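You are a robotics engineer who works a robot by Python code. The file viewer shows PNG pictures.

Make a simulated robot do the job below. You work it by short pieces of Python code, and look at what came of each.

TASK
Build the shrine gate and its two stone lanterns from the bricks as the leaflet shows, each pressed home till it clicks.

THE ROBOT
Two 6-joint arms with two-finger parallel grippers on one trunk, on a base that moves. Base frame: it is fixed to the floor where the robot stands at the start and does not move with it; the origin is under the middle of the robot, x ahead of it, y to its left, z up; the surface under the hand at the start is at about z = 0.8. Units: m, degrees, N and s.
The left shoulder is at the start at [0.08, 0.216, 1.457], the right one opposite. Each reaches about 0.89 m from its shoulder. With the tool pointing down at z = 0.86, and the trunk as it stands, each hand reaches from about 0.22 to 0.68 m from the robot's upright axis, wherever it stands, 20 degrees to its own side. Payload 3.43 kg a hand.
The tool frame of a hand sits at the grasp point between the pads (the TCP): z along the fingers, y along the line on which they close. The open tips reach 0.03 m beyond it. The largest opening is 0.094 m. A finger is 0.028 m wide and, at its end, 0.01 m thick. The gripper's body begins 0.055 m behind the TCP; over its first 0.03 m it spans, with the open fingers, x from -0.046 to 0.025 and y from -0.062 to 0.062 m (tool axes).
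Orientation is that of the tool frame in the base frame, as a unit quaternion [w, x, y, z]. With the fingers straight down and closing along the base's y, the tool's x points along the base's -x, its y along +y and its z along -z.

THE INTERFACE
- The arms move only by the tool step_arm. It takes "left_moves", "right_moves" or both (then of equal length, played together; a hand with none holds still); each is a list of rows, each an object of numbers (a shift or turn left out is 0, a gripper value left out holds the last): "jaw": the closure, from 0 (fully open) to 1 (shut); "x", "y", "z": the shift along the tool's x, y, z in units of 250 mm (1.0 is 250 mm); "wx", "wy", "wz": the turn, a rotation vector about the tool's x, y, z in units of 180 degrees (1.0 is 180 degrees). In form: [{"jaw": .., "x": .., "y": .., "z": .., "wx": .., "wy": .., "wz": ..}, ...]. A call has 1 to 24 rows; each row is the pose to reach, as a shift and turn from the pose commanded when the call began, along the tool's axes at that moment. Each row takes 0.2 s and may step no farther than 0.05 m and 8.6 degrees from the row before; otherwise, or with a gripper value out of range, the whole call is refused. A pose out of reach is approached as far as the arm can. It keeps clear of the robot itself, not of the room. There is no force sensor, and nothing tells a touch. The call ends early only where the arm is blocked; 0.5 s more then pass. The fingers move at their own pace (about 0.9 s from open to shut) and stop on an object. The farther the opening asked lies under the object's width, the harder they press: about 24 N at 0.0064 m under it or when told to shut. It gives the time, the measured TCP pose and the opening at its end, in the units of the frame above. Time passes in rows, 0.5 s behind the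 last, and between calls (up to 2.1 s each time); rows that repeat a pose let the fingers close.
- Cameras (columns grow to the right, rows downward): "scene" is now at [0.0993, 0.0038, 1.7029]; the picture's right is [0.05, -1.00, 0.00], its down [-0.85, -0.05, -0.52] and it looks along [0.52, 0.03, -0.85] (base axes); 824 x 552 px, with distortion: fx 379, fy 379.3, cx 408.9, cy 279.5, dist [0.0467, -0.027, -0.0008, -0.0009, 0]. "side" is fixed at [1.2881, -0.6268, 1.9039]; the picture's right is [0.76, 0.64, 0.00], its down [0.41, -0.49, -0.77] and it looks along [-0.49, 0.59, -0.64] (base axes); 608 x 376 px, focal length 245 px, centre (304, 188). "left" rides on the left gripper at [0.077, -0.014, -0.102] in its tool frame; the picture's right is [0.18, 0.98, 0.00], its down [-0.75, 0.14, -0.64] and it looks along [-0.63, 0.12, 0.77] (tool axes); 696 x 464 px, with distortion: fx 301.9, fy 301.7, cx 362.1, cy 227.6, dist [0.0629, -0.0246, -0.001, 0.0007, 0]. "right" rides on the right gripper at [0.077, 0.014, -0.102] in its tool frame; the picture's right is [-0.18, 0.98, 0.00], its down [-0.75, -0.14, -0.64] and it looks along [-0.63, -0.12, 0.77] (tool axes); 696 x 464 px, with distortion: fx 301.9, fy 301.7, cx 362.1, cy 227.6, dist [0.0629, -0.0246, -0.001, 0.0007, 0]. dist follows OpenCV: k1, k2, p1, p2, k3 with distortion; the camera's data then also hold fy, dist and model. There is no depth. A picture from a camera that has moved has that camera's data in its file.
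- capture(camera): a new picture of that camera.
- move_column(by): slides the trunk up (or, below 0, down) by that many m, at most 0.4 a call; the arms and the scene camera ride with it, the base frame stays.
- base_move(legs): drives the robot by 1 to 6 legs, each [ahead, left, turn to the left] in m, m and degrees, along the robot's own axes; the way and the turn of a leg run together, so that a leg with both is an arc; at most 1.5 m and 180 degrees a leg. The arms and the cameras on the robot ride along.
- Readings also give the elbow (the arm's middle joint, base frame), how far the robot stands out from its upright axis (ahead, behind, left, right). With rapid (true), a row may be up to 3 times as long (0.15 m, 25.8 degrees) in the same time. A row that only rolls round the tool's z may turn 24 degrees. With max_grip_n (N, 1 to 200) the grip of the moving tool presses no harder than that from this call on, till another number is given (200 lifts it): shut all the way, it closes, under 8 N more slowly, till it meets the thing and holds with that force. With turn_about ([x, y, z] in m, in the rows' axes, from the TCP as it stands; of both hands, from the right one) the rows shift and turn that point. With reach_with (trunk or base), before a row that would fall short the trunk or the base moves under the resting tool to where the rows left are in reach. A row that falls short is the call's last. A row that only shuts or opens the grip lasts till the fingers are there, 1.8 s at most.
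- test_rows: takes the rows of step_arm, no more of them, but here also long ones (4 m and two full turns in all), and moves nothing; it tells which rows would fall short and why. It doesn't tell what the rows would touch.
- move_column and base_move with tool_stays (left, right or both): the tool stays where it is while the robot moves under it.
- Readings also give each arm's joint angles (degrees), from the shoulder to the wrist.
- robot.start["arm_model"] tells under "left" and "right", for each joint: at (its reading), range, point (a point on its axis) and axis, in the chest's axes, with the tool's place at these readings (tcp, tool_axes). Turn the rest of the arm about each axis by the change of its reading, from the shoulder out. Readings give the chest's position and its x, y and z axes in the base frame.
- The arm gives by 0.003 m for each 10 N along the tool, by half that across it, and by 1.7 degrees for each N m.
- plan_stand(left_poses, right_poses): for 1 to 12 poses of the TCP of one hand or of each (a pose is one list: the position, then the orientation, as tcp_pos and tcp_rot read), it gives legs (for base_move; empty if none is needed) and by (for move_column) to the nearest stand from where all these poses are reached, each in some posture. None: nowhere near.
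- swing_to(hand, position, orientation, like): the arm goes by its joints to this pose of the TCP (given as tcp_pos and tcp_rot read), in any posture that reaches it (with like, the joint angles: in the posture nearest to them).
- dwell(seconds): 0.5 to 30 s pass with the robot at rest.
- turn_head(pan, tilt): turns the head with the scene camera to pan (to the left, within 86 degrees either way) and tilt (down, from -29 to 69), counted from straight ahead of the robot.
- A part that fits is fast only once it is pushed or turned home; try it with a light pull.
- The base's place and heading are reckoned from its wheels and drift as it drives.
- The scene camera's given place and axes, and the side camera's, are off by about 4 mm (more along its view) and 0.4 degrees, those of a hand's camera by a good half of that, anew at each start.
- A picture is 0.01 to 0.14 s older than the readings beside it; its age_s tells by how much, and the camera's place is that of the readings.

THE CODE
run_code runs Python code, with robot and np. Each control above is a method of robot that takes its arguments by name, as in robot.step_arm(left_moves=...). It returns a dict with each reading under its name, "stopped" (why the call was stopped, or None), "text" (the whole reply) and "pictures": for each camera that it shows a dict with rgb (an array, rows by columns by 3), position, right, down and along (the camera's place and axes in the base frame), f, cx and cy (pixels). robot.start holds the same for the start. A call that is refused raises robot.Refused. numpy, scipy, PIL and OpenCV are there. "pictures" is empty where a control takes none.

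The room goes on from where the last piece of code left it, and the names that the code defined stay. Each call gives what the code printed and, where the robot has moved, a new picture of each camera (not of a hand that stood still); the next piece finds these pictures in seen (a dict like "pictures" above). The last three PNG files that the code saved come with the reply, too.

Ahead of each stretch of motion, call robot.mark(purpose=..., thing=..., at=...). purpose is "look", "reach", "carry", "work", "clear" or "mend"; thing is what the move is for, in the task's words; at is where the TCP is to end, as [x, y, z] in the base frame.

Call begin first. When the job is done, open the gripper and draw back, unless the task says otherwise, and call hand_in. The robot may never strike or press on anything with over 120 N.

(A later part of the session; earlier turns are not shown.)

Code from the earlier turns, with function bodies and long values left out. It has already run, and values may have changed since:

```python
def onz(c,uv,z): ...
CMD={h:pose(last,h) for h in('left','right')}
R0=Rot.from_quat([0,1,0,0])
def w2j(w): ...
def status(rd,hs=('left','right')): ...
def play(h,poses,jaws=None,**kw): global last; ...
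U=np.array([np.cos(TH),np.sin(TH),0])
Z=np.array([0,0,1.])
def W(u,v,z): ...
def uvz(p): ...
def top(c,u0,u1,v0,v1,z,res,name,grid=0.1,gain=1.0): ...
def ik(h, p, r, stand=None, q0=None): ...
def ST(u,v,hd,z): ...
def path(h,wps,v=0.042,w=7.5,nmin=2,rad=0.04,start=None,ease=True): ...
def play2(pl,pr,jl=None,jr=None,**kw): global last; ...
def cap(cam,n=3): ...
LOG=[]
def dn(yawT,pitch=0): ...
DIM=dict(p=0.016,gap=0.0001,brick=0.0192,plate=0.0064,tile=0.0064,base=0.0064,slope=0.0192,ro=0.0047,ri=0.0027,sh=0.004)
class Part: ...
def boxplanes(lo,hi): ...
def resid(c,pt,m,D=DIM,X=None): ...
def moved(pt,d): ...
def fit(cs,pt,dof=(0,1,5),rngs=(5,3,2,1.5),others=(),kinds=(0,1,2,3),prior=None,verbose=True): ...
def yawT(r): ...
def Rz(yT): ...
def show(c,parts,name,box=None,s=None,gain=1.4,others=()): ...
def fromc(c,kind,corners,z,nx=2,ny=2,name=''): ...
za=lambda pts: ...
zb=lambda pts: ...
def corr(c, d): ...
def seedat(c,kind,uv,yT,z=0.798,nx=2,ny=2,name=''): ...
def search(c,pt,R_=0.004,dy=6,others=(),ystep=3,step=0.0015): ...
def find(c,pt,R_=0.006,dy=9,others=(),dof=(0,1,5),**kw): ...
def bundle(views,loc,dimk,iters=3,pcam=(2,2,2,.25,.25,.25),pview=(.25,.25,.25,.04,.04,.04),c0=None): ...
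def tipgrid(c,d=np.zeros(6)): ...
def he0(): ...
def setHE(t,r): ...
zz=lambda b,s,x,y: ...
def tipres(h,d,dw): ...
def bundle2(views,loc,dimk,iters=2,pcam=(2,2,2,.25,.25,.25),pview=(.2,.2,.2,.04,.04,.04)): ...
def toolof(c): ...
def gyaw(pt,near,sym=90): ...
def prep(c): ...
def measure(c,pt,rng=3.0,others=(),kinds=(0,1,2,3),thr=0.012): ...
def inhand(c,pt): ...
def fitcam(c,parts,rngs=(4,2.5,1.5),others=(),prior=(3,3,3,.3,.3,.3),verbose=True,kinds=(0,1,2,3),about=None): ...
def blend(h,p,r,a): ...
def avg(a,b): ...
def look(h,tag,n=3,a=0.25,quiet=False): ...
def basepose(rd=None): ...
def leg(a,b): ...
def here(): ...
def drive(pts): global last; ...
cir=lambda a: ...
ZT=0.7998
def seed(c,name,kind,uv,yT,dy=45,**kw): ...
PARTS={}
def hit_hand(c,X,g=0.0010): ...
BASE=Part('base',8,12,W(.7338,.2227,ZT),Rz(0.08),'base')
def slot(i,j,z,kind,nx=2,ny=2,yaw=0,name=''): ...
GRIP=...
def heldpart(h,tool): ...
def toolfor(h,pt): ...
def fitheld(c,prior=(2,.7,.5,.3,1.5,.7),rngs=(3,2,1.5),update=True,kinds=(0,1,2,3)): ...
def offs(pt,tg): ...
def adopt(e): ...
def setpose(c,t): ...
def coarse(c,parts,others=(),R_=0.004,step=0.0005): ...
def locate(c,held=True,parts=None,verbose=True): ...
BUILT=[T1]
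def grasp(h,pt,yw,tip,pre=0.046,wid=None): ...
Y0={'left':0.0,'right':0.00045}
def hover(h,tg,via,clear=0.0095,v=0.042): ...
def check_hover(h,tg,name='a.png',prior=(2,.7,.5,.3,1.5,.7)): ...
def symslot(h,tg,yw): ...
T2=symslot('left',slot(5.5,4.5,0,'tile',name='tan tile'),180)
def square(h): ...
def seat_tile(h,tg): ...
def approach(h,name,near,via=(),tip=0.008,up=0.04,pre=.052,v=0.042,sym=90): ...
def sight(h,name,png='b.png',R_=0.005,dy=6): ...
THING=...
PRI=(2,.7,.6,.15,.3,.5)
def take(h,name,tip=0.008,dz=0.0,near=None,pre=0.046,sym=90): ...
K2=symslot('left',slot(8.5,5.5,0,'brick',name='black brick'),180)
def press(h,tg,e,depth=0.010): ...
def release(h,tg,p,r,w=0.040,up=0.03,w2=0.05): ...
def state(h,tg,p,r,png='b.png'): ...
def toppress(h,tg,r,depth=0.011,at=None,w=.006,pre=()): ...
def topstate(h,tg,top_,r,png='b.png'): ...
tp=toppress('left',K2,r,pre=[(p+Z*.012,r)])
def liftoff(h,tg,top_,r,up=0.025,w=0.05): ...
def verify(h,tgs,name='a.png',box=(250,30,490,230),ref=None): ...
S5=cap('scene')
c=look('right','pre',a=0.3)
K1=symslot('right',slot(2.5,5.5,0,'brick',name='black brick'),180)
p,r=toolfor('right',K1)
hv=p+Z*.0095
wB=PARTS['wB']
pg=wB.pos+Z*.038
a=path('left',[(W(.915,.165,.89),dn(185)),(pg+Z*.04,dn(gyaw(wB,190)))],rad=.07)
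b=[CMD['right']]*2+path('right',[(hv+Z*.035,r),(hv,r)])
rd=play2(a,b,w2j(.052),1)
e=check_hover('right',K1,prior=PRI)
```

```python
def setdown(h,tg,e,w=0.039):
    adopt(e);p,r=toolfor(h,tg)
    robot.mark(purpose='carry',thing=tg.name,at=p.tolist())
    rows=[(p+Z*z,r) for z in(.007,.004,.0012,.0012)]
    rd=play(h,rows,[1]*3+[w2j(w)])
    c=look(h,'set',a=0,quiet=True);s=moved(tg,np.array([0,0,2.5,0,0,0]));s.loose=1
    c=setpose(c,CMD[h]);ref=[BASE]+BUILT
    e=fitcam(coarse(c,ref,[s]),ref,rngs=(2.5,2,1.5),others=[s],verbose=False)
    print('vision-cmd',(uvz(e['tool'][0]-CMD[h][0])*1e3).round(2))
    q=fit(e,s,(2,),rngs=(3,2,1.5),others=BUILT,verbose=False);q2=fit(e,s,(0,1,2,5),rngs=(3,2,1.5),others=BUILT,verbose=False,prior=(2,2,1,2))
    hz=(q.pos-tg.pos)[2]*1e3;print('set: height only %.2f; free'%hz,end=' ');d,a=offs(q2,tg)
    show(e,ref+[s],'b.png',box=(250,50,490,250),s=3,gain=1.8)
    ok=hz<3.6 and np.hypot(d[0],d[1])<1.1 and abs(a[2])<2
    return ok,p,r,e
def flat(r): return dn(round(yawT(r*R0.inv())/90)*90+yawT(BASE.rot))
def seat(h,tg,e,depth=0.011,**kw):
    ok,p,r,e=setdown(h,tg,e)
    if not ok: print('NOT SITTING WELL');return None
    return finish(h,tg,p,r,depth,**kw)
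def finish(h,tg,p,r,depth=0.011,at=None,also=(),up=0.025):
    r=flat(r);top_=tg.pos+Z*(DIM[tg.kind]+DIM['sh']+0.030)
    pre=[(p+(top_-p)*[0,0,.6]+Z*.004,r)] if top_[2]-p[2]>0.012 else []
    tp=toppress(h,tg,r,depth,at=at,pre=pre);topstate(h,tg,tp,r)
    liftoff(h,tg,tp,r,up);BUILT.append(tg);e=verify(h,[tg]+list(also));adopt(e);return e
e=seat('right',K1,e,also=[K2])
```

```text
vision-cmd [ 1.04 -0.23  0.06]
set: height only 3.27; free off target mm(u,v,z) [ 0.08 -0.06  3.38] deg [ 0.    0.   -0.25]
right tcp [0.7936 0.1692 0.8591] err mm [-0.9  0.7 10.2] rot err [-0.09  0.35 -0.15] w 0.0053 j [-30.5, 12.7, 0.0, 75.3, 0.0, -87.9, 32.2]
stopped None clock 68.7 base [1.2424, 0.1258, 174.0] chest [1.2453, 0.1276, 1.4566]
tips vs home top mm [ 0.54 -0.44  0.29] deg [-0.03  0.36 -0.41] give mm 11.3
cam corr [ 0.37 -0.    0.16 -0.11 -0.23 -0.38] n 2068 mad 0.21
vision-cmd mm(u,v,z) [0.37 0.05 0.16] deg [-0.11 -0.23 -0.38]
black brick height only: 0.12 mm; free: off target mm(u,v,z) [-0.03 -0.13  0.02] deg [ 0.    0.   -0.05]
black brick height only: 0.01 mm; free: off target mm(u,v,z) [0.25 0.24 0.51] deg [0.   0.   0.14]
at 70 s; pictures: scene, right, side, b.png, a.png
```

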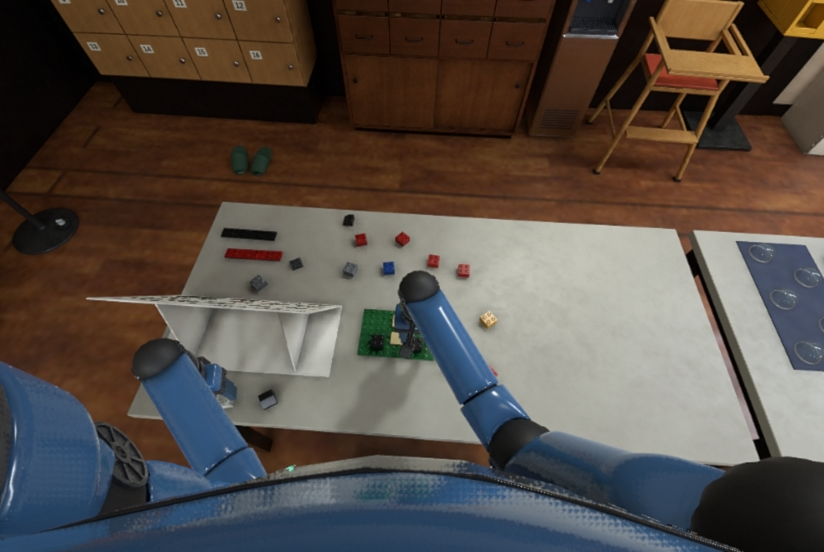

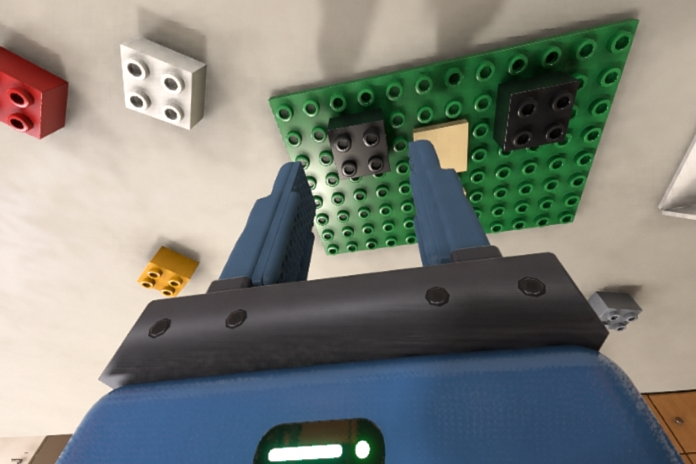

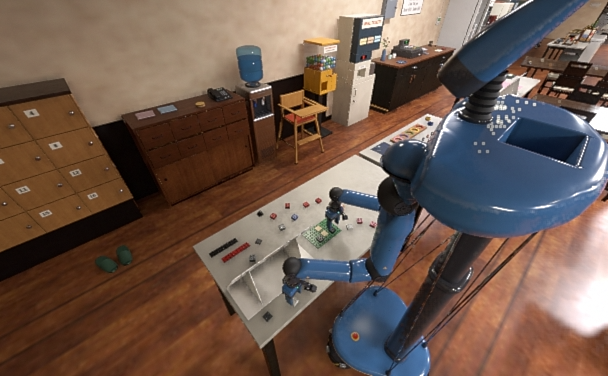

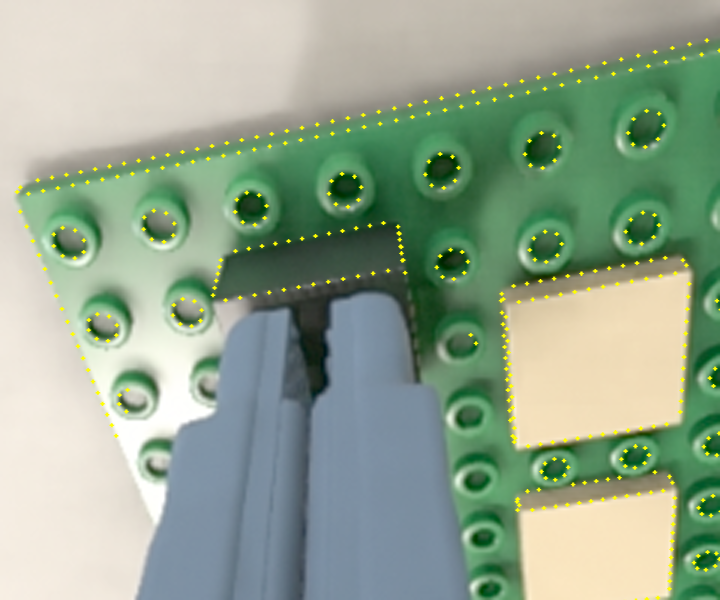

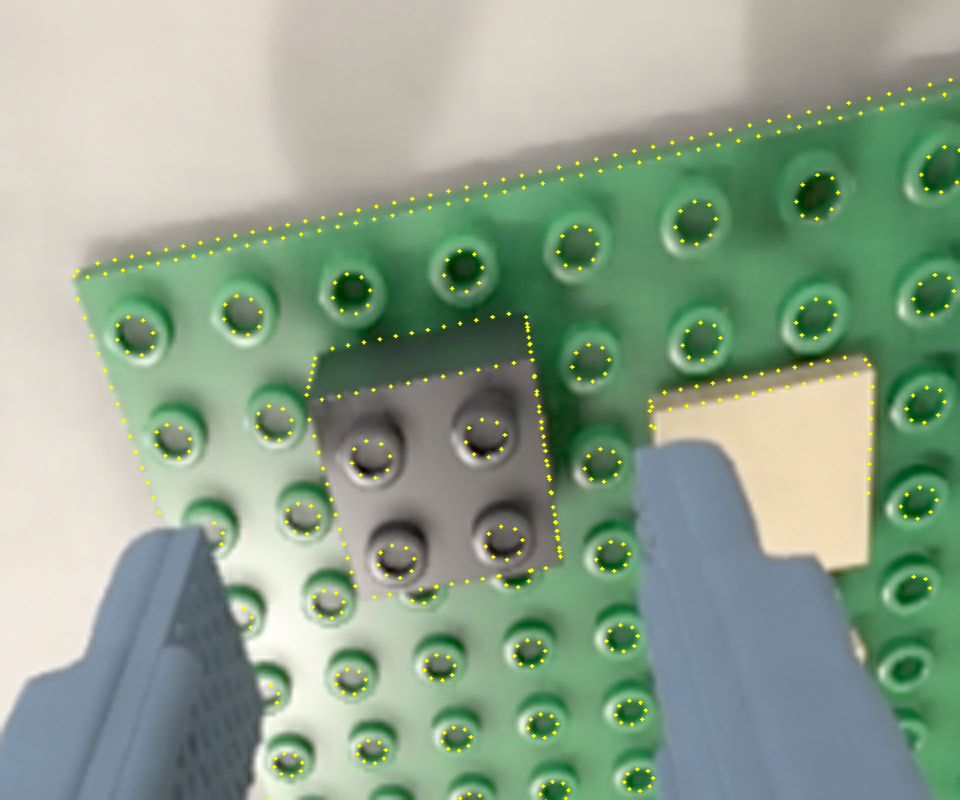

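```python
PARTS['rF']=find(e,Part('brick',2,2,W(.824,.449,ZT),Rz(42),'rF'),0.008,12)
PARTS['wA']=find(e,PARTS['wA'],0.004,3)
PARTS['ye']=find(e,seedat(e,'brick',(165,275),45,ZT,name='ye'),0.008,45)
cL=[c for c in LOG if c['hand']=='left'][-1]
PARTS['dB']=find(cL,seedat(cL,'plate',(506,234),0,ZT,name='dB'),0.008,12)
PARTS['sB']=find(cL,PARTS['sB'],0.005,6)
print('support foot',uvz(onz(cL,[(113,168)],0.805)),uvz(onz(cL,[(528,290)],0.805)))
q=approach('right','rF',160)
robot.mark(purpose='reach',thing='white brick',at=(PARTS['wB'].pos+Z*.038).tolist())
take('left','wB',dz=0.001)
def putdown(h,u,v,yw,via,w=0.05,up=0.045):
    g=GRIP[h];p=W(u,v,ZT+g['t'][2]);r=dn(yw)
    robot.mark(purpose='carry',thing=THING[g['name']],at=p.tolist())
    ps=path(h,list(via)+[(p+Z*.045,r),(p+Z*.004,r)],rad=.06)+[(p,r),(p,r)]
    rd=play(h,ps,[1]*(len(ps)-1)+[w2j(w)]);status(rd,[h])
    PARTS[g['name']]=heldpart(h,(p,r));PARTS[g['name']].pos[2]=ZT
    return p,r
p0,r0=CMD['left']
pw,rw=putdown('left',.635,.172,180,[(p0+Z*.06,r0),(W(.925,.185,.90),dn(182))])
```

```text
fit rF uvz [0.8245 0.4485 0.7998] yawT 44.01 d [-0.38  0.24  2.01] n 101 mad 0.20
fit wA uvz [0.8146 0.3676 0.7998] yawT -33.10 d [-0.04  0.47  0.29] n 171 mad 0.16
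fit ye uvz [0.6793 0.4539 0.7998] yawT 37.44 d [0.32 0.28 1.44] n 76 mad 0.14
fit dB uvz [ 0.9027 -0.2819  0.7998] yawT 7.45 d [-0.05 -0.73  1.45] n 53 mad 0.30
fit sB uvz [ 0.9213 -0.0599  0.7998] yawT 123.69 d [ 0.08 -0.33  1.66] n 144 mad 0.31
support foot [[ 0.8476 -0.0185  0.805 ]] [[ 0.8617 -0.3467  0.805 ]]
right tcp [0.8727 0.3391 0.8778] err mm [-3.3  2.1  0. ] rot err [0.   0.26 0.26] w 0.0521 j [-7.8, -7.2, 0.0, 102.1, -0.1, -94.7, 55.1]
stopped None clock 72.0 base [1.2424, 0.1258, 174.0] chest [1.2424, 0.1261, 1.4568]
right rF hover meas-cmd mm [-3.41  1.36 -0.2 ] deg [0.05 0.26 0.28] | rd-cam [0.3 1.4 0.4] w 0.0521
fit rF uvz [0.8243 0.4491 0.7998] yawT 44.14 d [0.08 0.01 0.13] n 183 mad 0.20
fit rF uvz [0.8243 0.449  0.8001] yawT 44.13 d [ 0.05 -0.1   0.26 -0.01] n 183 mad 0.18
grip width 0.0305 stopped None
held wB d [-0.63 -0.04  0.8   0.01 -0.21  0.14] t mm [-0.63 -0.04 38.8 ] n 120 mad 0.31
left tcp [0.6499 0.0875 0.8373] err mm [-2.1 -0.1 -1.3] rot err [ 0.09 -0.35  0.28] w 0.0495 j [-13.0, 32.5, 0.0, 40.7, 0.3, -73.4, 11.5]
stopped None clock 78.7 base [1.2423, 0.1258, 174.0] chest [1.2424, 0.126, 1.4568]
at 79 s; pictures: scene, right, left, side, b.png
```

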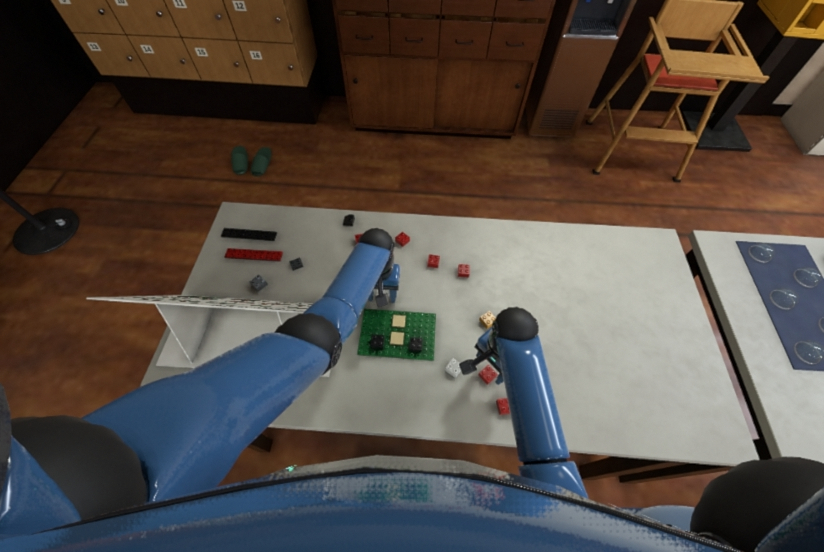

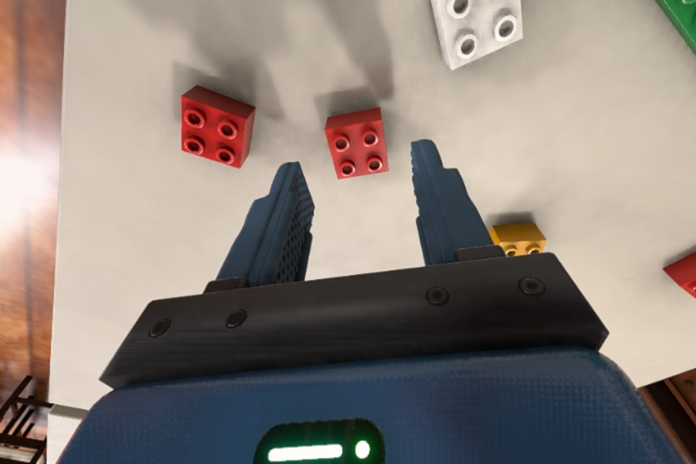

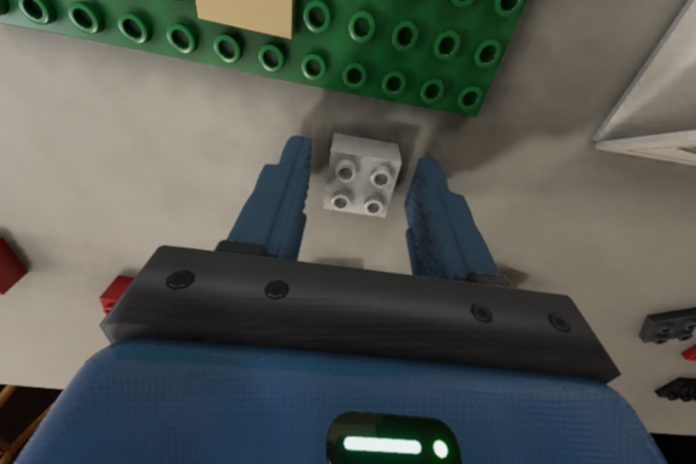

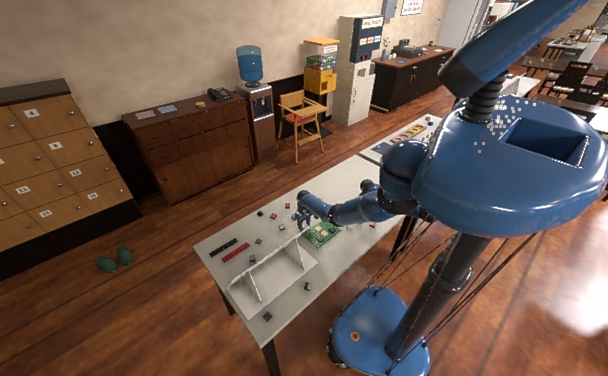

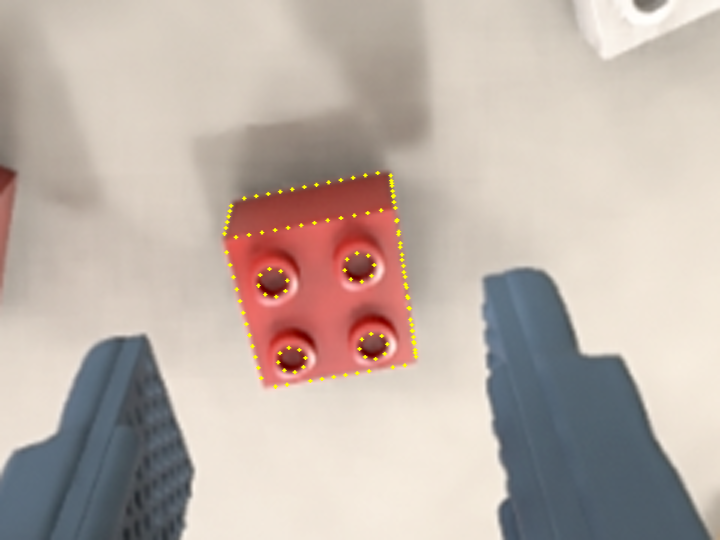

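```python
c=look('left','wB down',a=0.25);PARTS['wB']=fit(c,PARTS['wB'])
cR=[c for c in LOG if c['hand']=='right'][-1];PARTS['rE']=find(cR,PARTS['rE'],0.005,3)
robot.mark(purpose='reach',thing='red brick',at=(PARTS['rF'].pos+Z*.038).tolist())
take('right','rF')
R2=symslot('right',slot(8.5,5.5,0.0192,'brick',name='red brick'),180)
p,r=toolfor('right',R2);hv=p+Z*.0095
dB=PARTS['dB'];pg=dB.pos+Z*.0315
a=path('left',[(pw+Z*.065,rw),(W(.925,.185,.905),dn(182)),(W(.935,-.22,.895),dn(186)),(pg+Z*.04,dn(gyaw(dB,190)))],rad=.06)
p0,r0=CMD['right']
b=path('right',[(p0+Z*.06,r0),(hv+Z*.035,r),(hv,r)],rad=.05)
b=[CMD['right']]*(len(a)-len(b)+1)+b
print(len(a),len(b),min(np.linalg.norm((x[0]-y[0])[:2]) for x,y in zip(a,b)))
robot.mark(purpose='carry',thing='red brick',at=p.tolist())
rd=play2(a,b,w2j(.052),1);status(rd)
q=sight('left','dB');e=check_hover('right',R2,prior=PRI)
```

```text
left wB down meas-cmd mm [-1.81  0.3  -0.36] deg [ 0.14 -0.29  0.25] | rd-cam [-0.6 -0.9 -1.9] w 0.0495
fit wB uvz [0.6338 0.1726 0.7998] yawT -0.02 d [-0.46  0.67  0.12] n 161 mad 0.28
fit rE uvz [0.8951 0.4857 0.7998] yawT 12.63 d [ 0.23 -0.21 -0.28] n 182 mad 0.16
grip width 0.0307 stopped None
held rF d [-0.23 -0.52 -0.18 -0.02  0.03  0.06] t mm [-0.23 -0.07 37.82] n 127 mad 0.23
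20 21 0.26941257945638036
left tcp [ 0.8598 -0.3949  0.8708] err mm [ 1.7  2.4 -0.5] rot err [-0.   -0.23  0.16] w 0.0516 j [54.2, 10.8, 0.0, 80.1, -0.2, -91.1, -48.2]
right tcp [0.7827 0.076  0.8725] err mm [ 0.3  2.8 -0.2] rot err [-0.25  0.1   0.25] w 0.0307 j [-40.1, 22.3, 0.0, 64.1, 0.1, -86.2, 41.2]
stopped None clock 85.5 base [1.2424, 0.1259, 174.0] chest [1.2427, 0.1266, 1.4568]
left dB hover meas-cmd mm [ 1.4   1.89 -0.61] deg [ 0.   -0.19  0.08] | rd-cam [0.5 1.  0.2] w 0.0516
fit dB uvz [ 0.9031 -0.2809  0.7998] yawT 6.68 d [ 0.75  0.38 -0.77] n 157 mad 0.19
fit dB uvz [ 0.9029 -0.2809  0.7994] yawT 6.66 d [-0.16 -0.02 -0.36 -0.03] n 157 mad 0.18
right red brick hover meas-cmd mm [ 0.08  2.32 -0.12] deg [-0.27  0.2   0.26] | rd-cam [ 0.5  1.  -0.2] w 0.0307
cam corr [ 0.14  0.68 -0.47 -0.2   0.17  0.03] n 1354 mad 0.23
vision-cmd mm(u,v,z) [0.61 0.27 1.03] deg [-0.2   0.17  0.03]
held rF d [ 0.08  0.1  -0.03  0.01 -0.03  0.03] t mm [-0.14  0.03 37.79] n 135 mad 0.21
off target mm(u,v,z) [ 0.52  0.55 10.53] deg [-0.25  0.25  0.06]
at 86 s; pictures: scene, right, left, side, b.png, a.png
```

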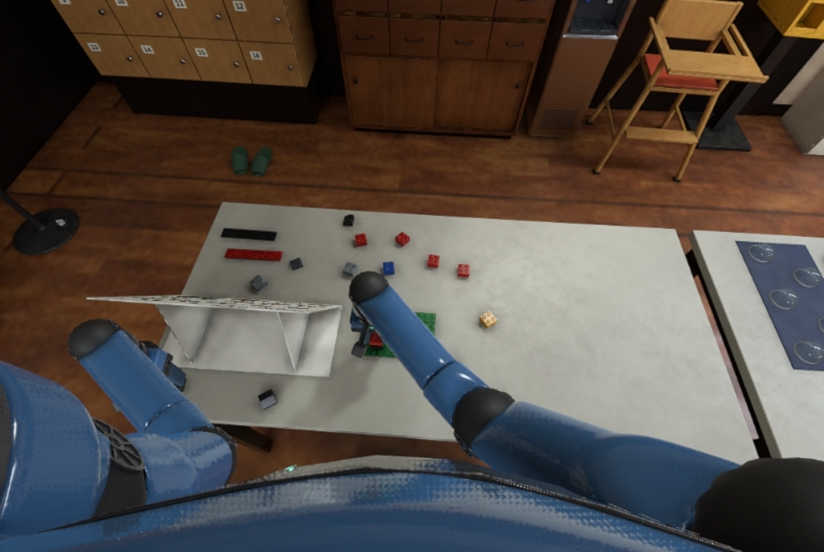

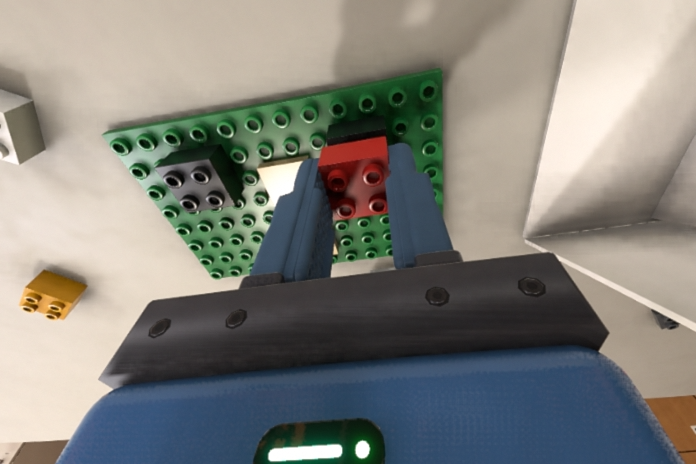

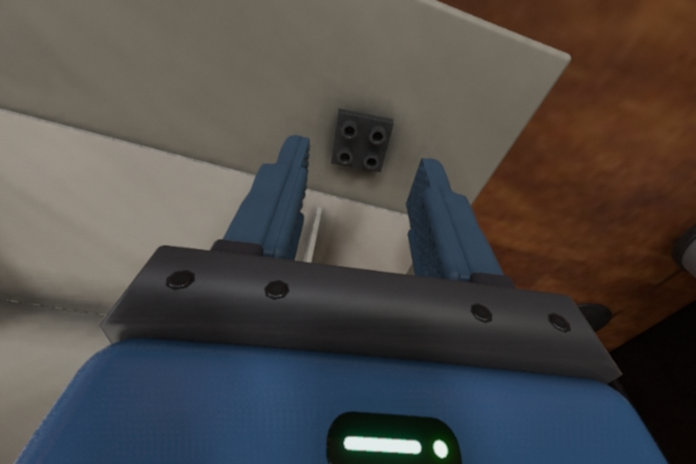

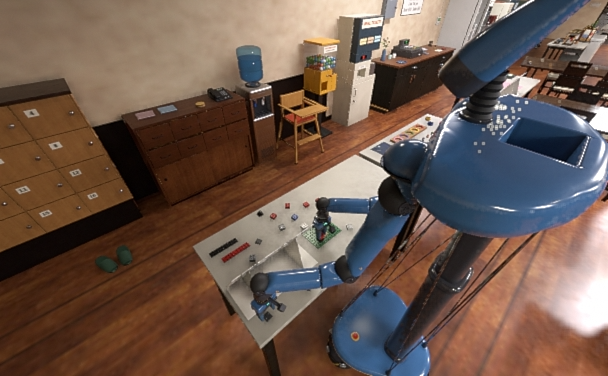

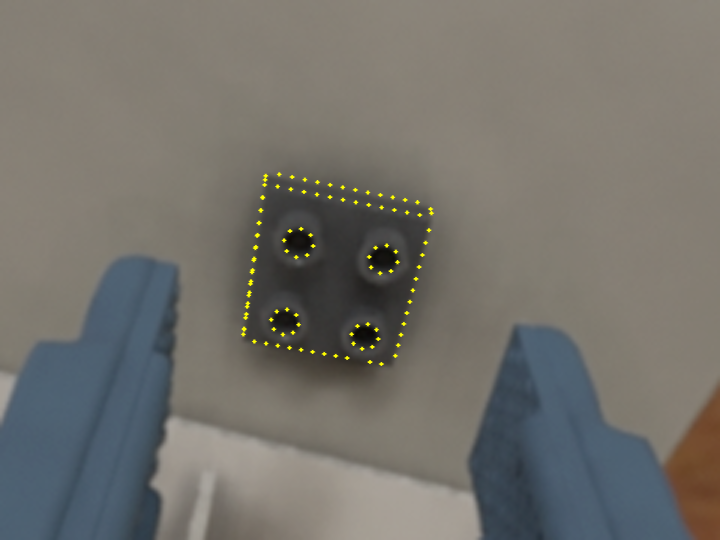

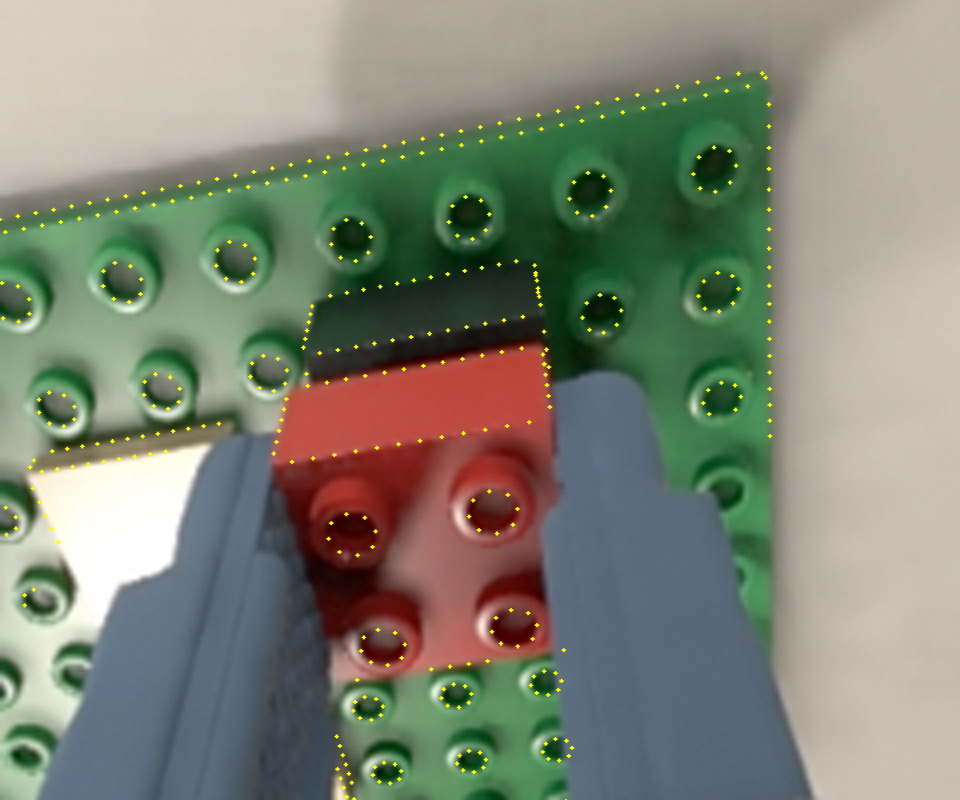

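```python
Y0.update(left=-0.0001,right=0.0001)
cL=[c for c in LOG if c['hand']=='left'][-1];print('support foot',uvz(onz(cL,[(319,208)],0.805)))
e=seat('right',R2,e,also=[K2])
if e is not None: q=approach('right','rE',190,via=[(W(.80,.25,.91),dn(184))])
```

```text
support foot [[ 0.8491 -0.2681  0.805 ]]
vision-cmd [ 0.02  0.95 -0.89]
set: height only 3.18; free off target mm(u,v,z) [-0.17 -0.15  2.93] deg [0.   0.   0.17]
right tcp [0.7812 0.0728 0.8787] err mm [-0.9 -0.5 10.6] rot err [-0.09  0.35  0.31] w 0.0056 j [-40.2, 23.0, 0.0, 63.8, -0.1, -86.7, 41.5]
stopped None clock 89.5 base [1.2424, 0.1259, 174.0] chest [1.2463, 0.1274, 1.4571]
tips vs home top mm [ 0.18 -0.09  0.06] deg [-0.03  0.31 -0.01] give mm 11.1
cam corr [-0.2  -0.25  0.81  0.   -0.27  0.02] n 1892 mad 0.19
vision-cmd mm(u,v,z) [ 0.27  0.28 -0.69] deg [ 0.   -0.27  0.02]
red brick height only: 0.04 mm; free: off target mm(u,v,z) [-0.05 -0.03 -0.04] deg [ 0.   0.  -0.1]
black brick height only: 0.43 mm; free: off target mm(u,v,z) [-0.14 -0.06  0.01] deg [ 0.    0.   -0.15]
right tcp [0.9488 0.3649 0.8781] err mm [-2.   0.2  0.3] rot err [0.22 0.24 0.37] w 0.052 j [-2.1, -19.3, 0.0, 112.5, -0.1, -92.9, -9.3]
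stopped None clock 93.2 base [1.2424, 0.1257, 174.0] chest [1.2412, 0.125, 1.4572]
right rE hover meas-cmd mm [-1.38  0.31  0.07] deg [0.2  0.31 0.34] | rd-cam [-1.2 -0.3  0.5] w 0.052
fit rE uvz [0.8934 0.4873 0.7998] yawT 12.70 d [0.4  0.41 0.06] n 179 mad 0.20
fit rE uvz [0.8933 0.4873 0.7995] yawT 12.70 d [-0.15  0.02 -0.32  0.01] n 180 mad 0.19
at 93 s; pictures: scene, right, side, a.png, b.png
```

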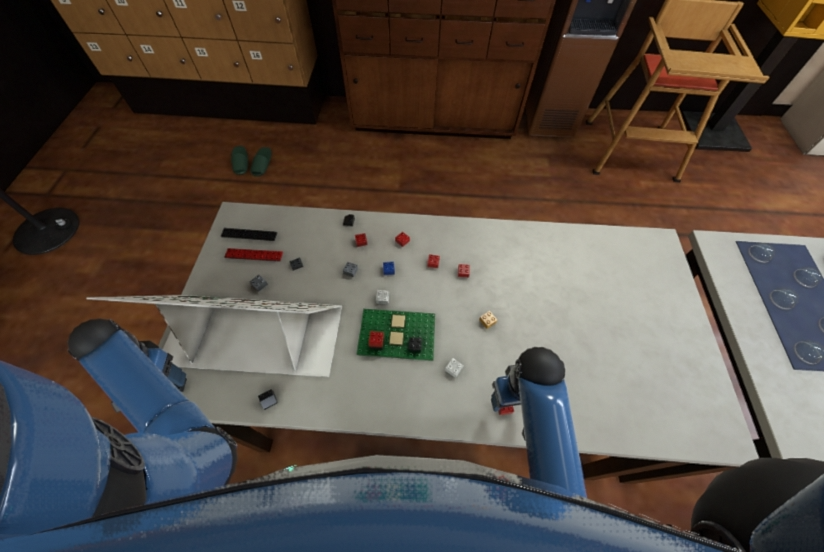

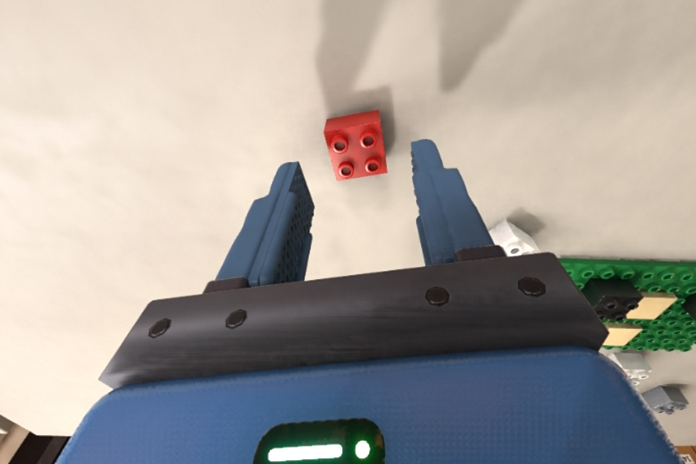

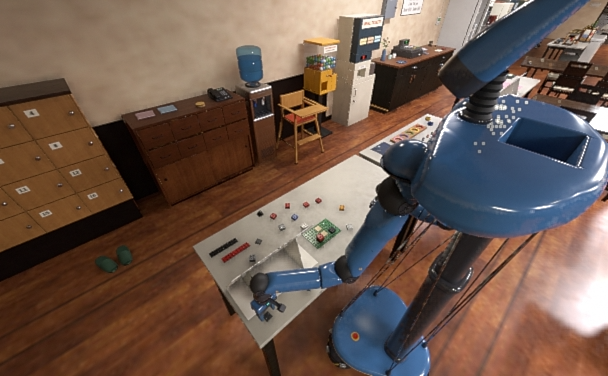

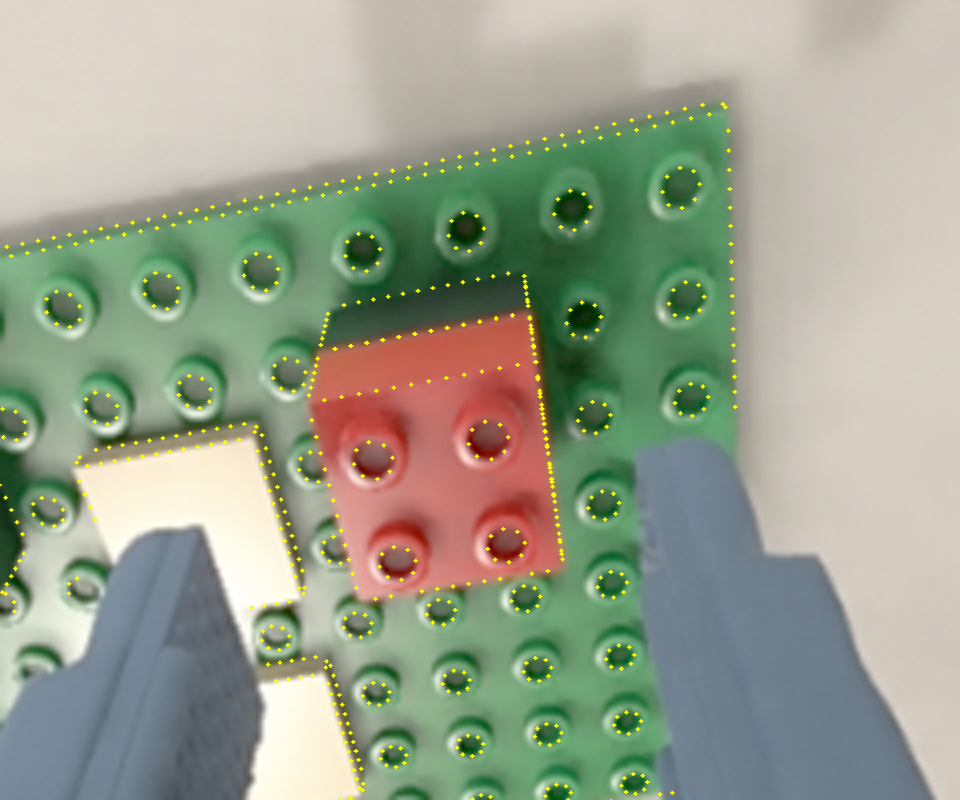

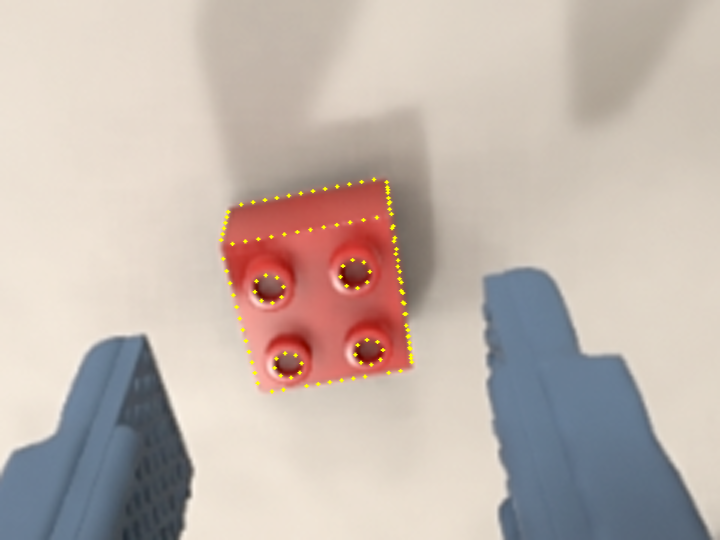

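```python
robot.mark(purpose='reach',thing='dark grey plate',at=(PARTS['dB'].pos+Z*.032).tolist())
take('left','dB',tip=0.0018)
p0,r0=CMD['left']
pw,rw=putdown('left',.635,.24,180,[(p0+Z*.05+U*.01,r0),(W(.935,.195,.91),dn(182)),(W(.70,.235,.91),dn(180))])
c=look('left','dB down',a=0.25);PARTS['dB']=fit(c,PARTS['dB'])
robot.mark(purpose='reach',thing='red brick',at=(PARTS['rE'].pos+Z*.038).tolist())
take('right','rE')
print(uvz(PARTS['sB'].pos),yawT(PARTS['sB'].rot))
```

```text
grip width 0.0312 stopped None
held dB d [-0.45  0.02  0.54 -0.01 -0.1   0.05] t mm [-0.45 -0.08 32.34] n 117 mad 0.29
left tcp [0.6592 0.1552 0.832 ] err mm [-1.7  0.1 -0.1] rot err [ 0.11 -0.01 -0.18] w 0.0502 j [-20.2, 39.7, 0.0, 26.2, 0.1, -66.0, 18.5]
stopped None clock 100.2 base [1.2424, 0.1258, 174.0] chest [1.2412, 0.1252, 1.4572]
left dB down meas-cmd mm [-1.   -0.49  0.33] deg [ 0.08 -0.06 -0.17] | rd-cam [-1.4  1.3 -0.9] w 0.0502
fit dB uvz [0.6352 0.2403 0.7998] yawT 0.06 d [0.66 0.12 0.1 ] n 144 mad 0.25
grip width 0.0306 stopped None
held rE d [ 0.53 -0.07  0.28  0.01 -0.16  0.1 ] t mm [ 0.53  0.03 38.28] n 131 mad 0.22
[ 0.9213 -0.0599  0.7998] 123.69048116501892
at 102 s; pictures: scene, right, left, side
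```

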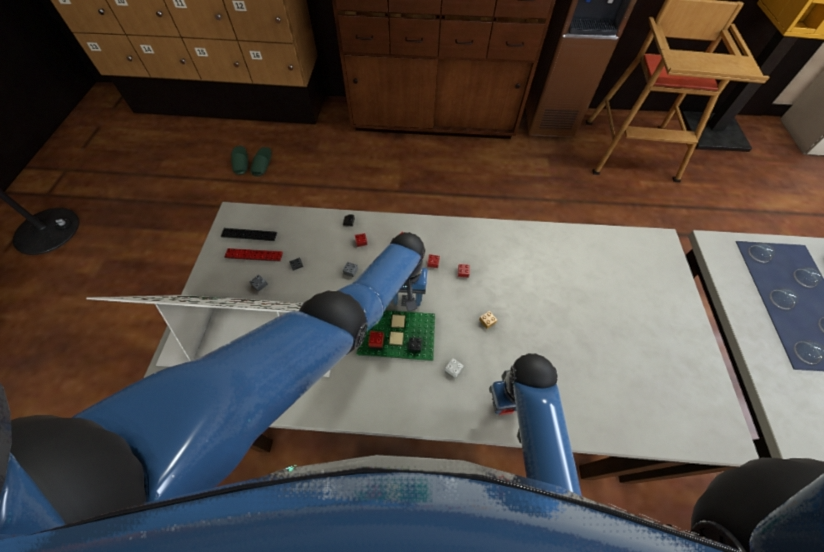

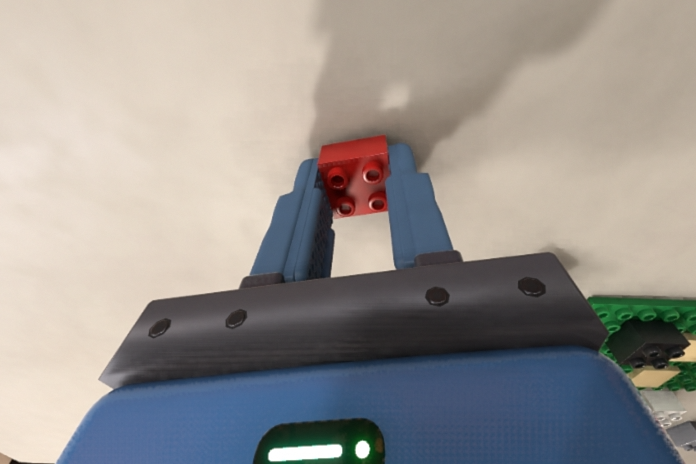

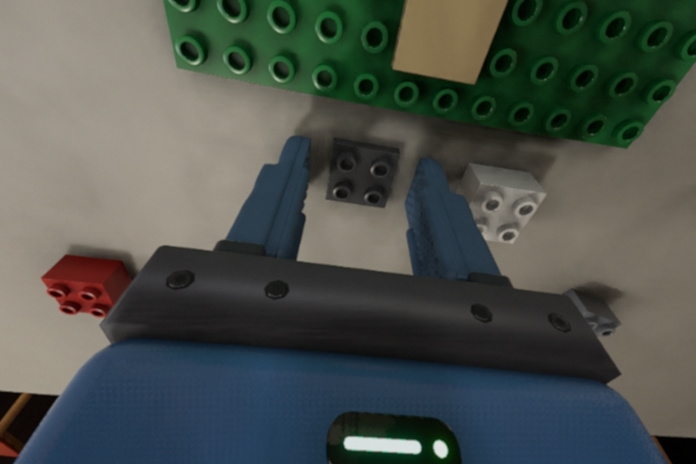

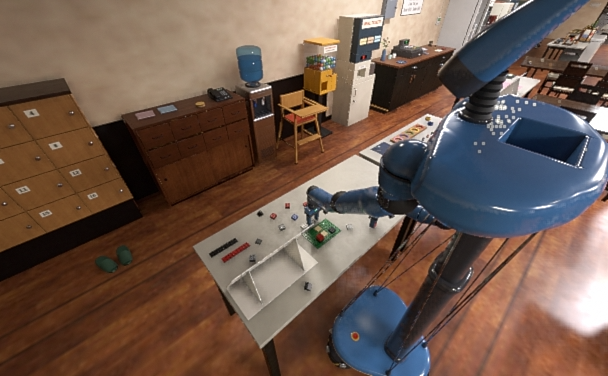

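```python
R1=symslot('right',slot(2.5,5.5,0.0192,'brick',name='red brick'),180)
p,r=toolfor('right',R1);hv=p+Z*.0095
sB=PARTS['sB'];pg=sB.pos+Z*.033;yw=yawT(sB.rot)+90
a=path('left',[(pw+Z*.075,rw),(W(.925,.195,.91),dn(185)),(pg+Z*.045,dn(yw))],rad=.06)
p0,r0=CMD['right']
b=path('right',[(p0+Z*.06,r0),(hv+Z*.035,r),(hv,r)],rad=.05)
b=[CMD['right']]*(len(a)-len(b)+2)+b
print(len(a),len(b),min(np.linalg.norm((x[0]-y[0])[:2]) for x,y in zip(a,b)))
robot.mark(purpose='carry',thing='red brick',at=p.tolist())
rd=play2(a,b,w2j(.052),1);status(rd)
q=sight('left','sB');e=check_hover('right',R1,prior=PRI)
```

```text
16 18 0.2846249795239738
left tcp [ 0.9059 -0.179   0.8765] err mm [ 0.3  0.6 -1.3] rot err [-0.11 -0.03  0.16] w 0.052 j [28.9, -16.1, 0.0, 109.9, 0.1, -93.9, 3.3]
right tcp [0.7934 0.1695 0.8743] err mm [-0.5  0.9  1.1] rot err [-0.2   0.06 -0.02] w 0.0306 j [-30.5, 12.2, 0.0, 78.8, 0.2, -91.1, 31.9]
stopped None clock 106.4 base [1.2424, 0.1258, 174.0] chest [1.2419, 0.1271, 1.4561]
left sB hover meas-cmd mm [ 0.4  -0.4  -1.08] deg [-0.05 -0.08  0.1 ] | rd-cam [-0.2  2.  -0.4] w 0.052
fit sB uvz [ 0.921  -0.0589  0.7998] yawT 123.72 d [-0.02 -0.43  0.03] n 141 mad 0.21
fit sB uvz [ 0.9208 -0.059   0.7995] yawT 123.72 d [-0.13 -0.09 -0.31 -0.  ] n 138 mad 0.22
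right red brick hover meas-cmd mm [-0.5   0.95  0.87] deg [-0.18  0.06 -0.01] | rd-cam [ 0.  -0.1  0.5] w 0.0306
cam corr [-0.1  -0.05 -1.18 -0.06  0.12 -0.19] n 1611 mad 0.23
vision-cmd mm(u,v,z) [1.32 0.63 0.32] deg [-0.06  0.12 -0.19]
held rE d [-0.11 -0.05  0.1  -0.01 -0.    0.11] t mm [ 0.42 -0.01 38.38] n 134 mad 0.24
off target mm(u,v,z) [0.98 0.82 9.94] deg [-0.11  0.14 -0.3 ]
at 106 s; pictures: scene, right, left, side, b.png, a.png
```

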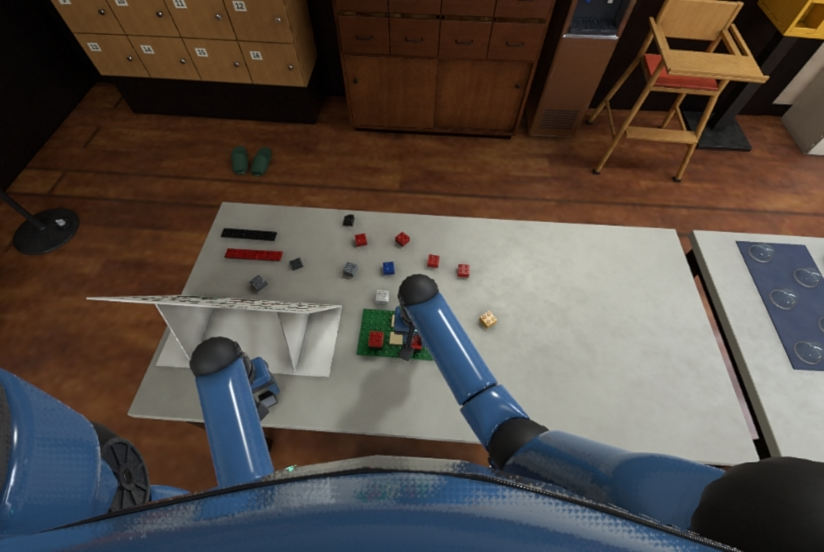

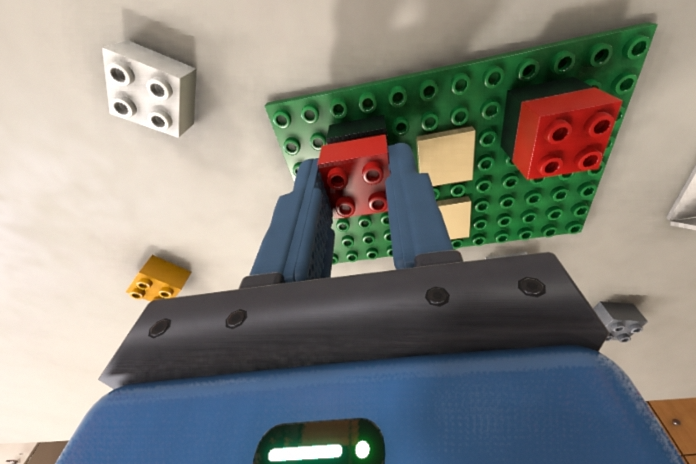

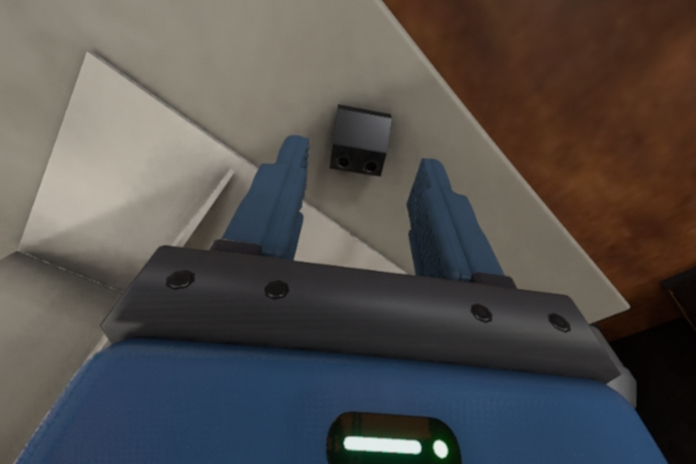

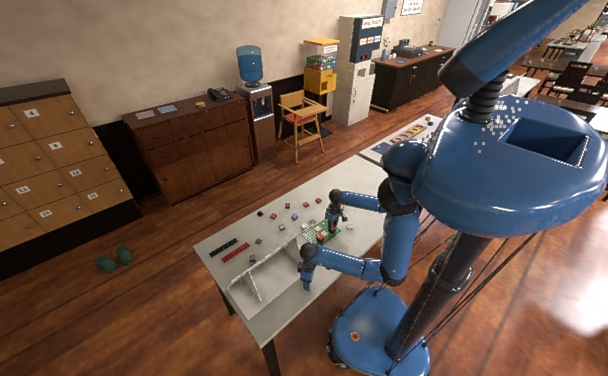

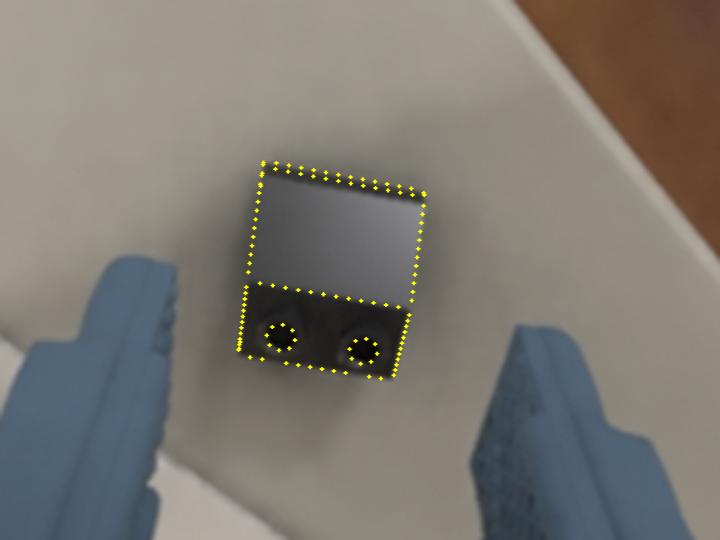

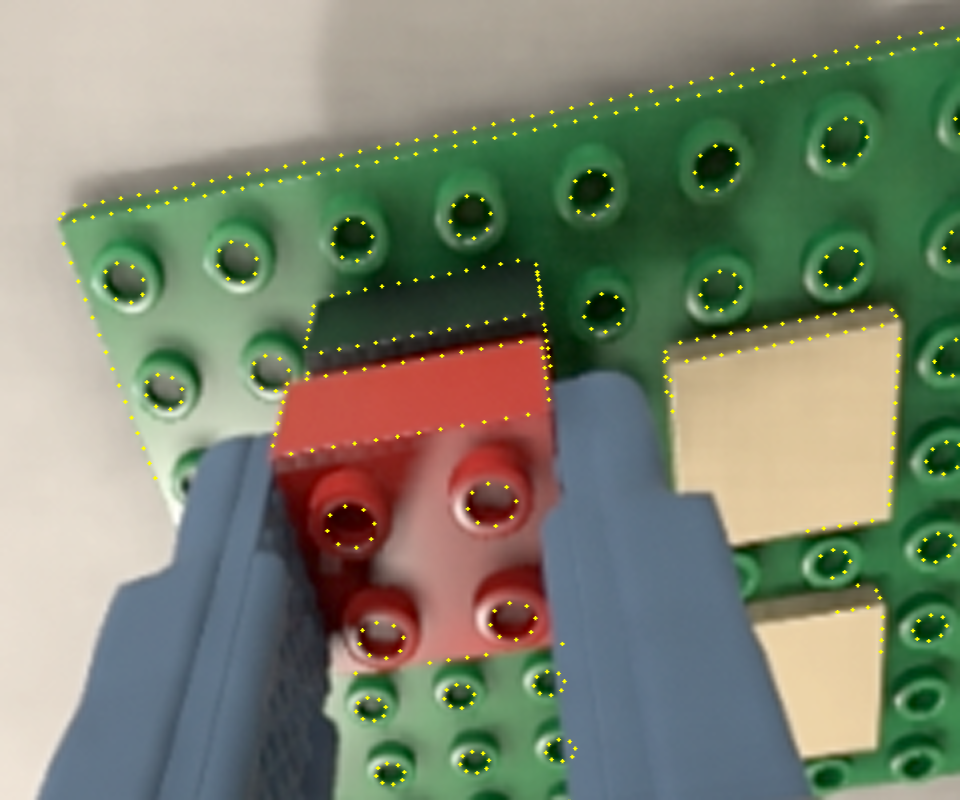

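```python
DIM['lip']=0.006
e=seat('right',R1,e,also=[R2])
if e is not None:
    cL=[c for c in LOG if c['hand']=='left'][-1];PARTS['sB']=fit(cL,PARTS['sB'],rngs=(2,1.5))
    robot.mark(purpose='reach',thing='black slope',at=(PARTS['sB'].pos+Z*.033).tolist())
    c=take('left','sB',tip=0.003);show(c,[heldpart('left',c['tool'])],'c.png',box=(290,100,450,250),s=4,gain=2)
```

```text
vision-cmd [-0.88 -0.19 -0.31]
set: height only 3.28; free off target mm(u,v,z) [-0.3  -0.1   2.87] deg [0. 0. 0.]
right tcp [0.7924 0.1674 0.8795] err mm [-2.1 -1.1 11.4] rot err [-0.11  0.01  0.08] w 0.0051 j [-30.5, 12.7, 0.0, 78.7, 0.1, -91.6, 31.9]
stopped None clock 110.6 base [1.2425, 0.1258, 174.0] chest [1.2455, 0.1257, 1.4579]
tips vs home top mm [-0.56 -0.27  0.16] deg [-0.05  0.18  0.06] give mm 11.2
cam corr [-0.1   0.32 -0.4  -0.18 -0.02  0.09] n 2198 mad 0.19
vision-cmd mm(u,v,z) [-1.06 -0.32 -0.4 ] deg [-0.18 -0.02  0.09]
red brick height only: -0.04 mm; free: off target mm(u,v,z) [-0.1  -0.04 -0.25] deg [ 0.    0.   -0.05]
red brick height only: 0.20 mm; free: off target mm(u,v,z) [-0.12 -0.1  -0.03] deg [0. 0. 0.]
fit sB uvz [ 0.9208 -0.059   0.7998] yawT 123.88 d [-0.13 -0.03  0.16] n 137 mad 0.22
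grip width 0.0306 stopped None
held sB d [-0.25 -0.17  0.2  -0.01 -0.09  0.06] t mm [-0.25 -0.27 33.2 ] n 78 mad 0.30
at 114 s; pictures: scene, right, left, side, b.png, a.png, c.png
```

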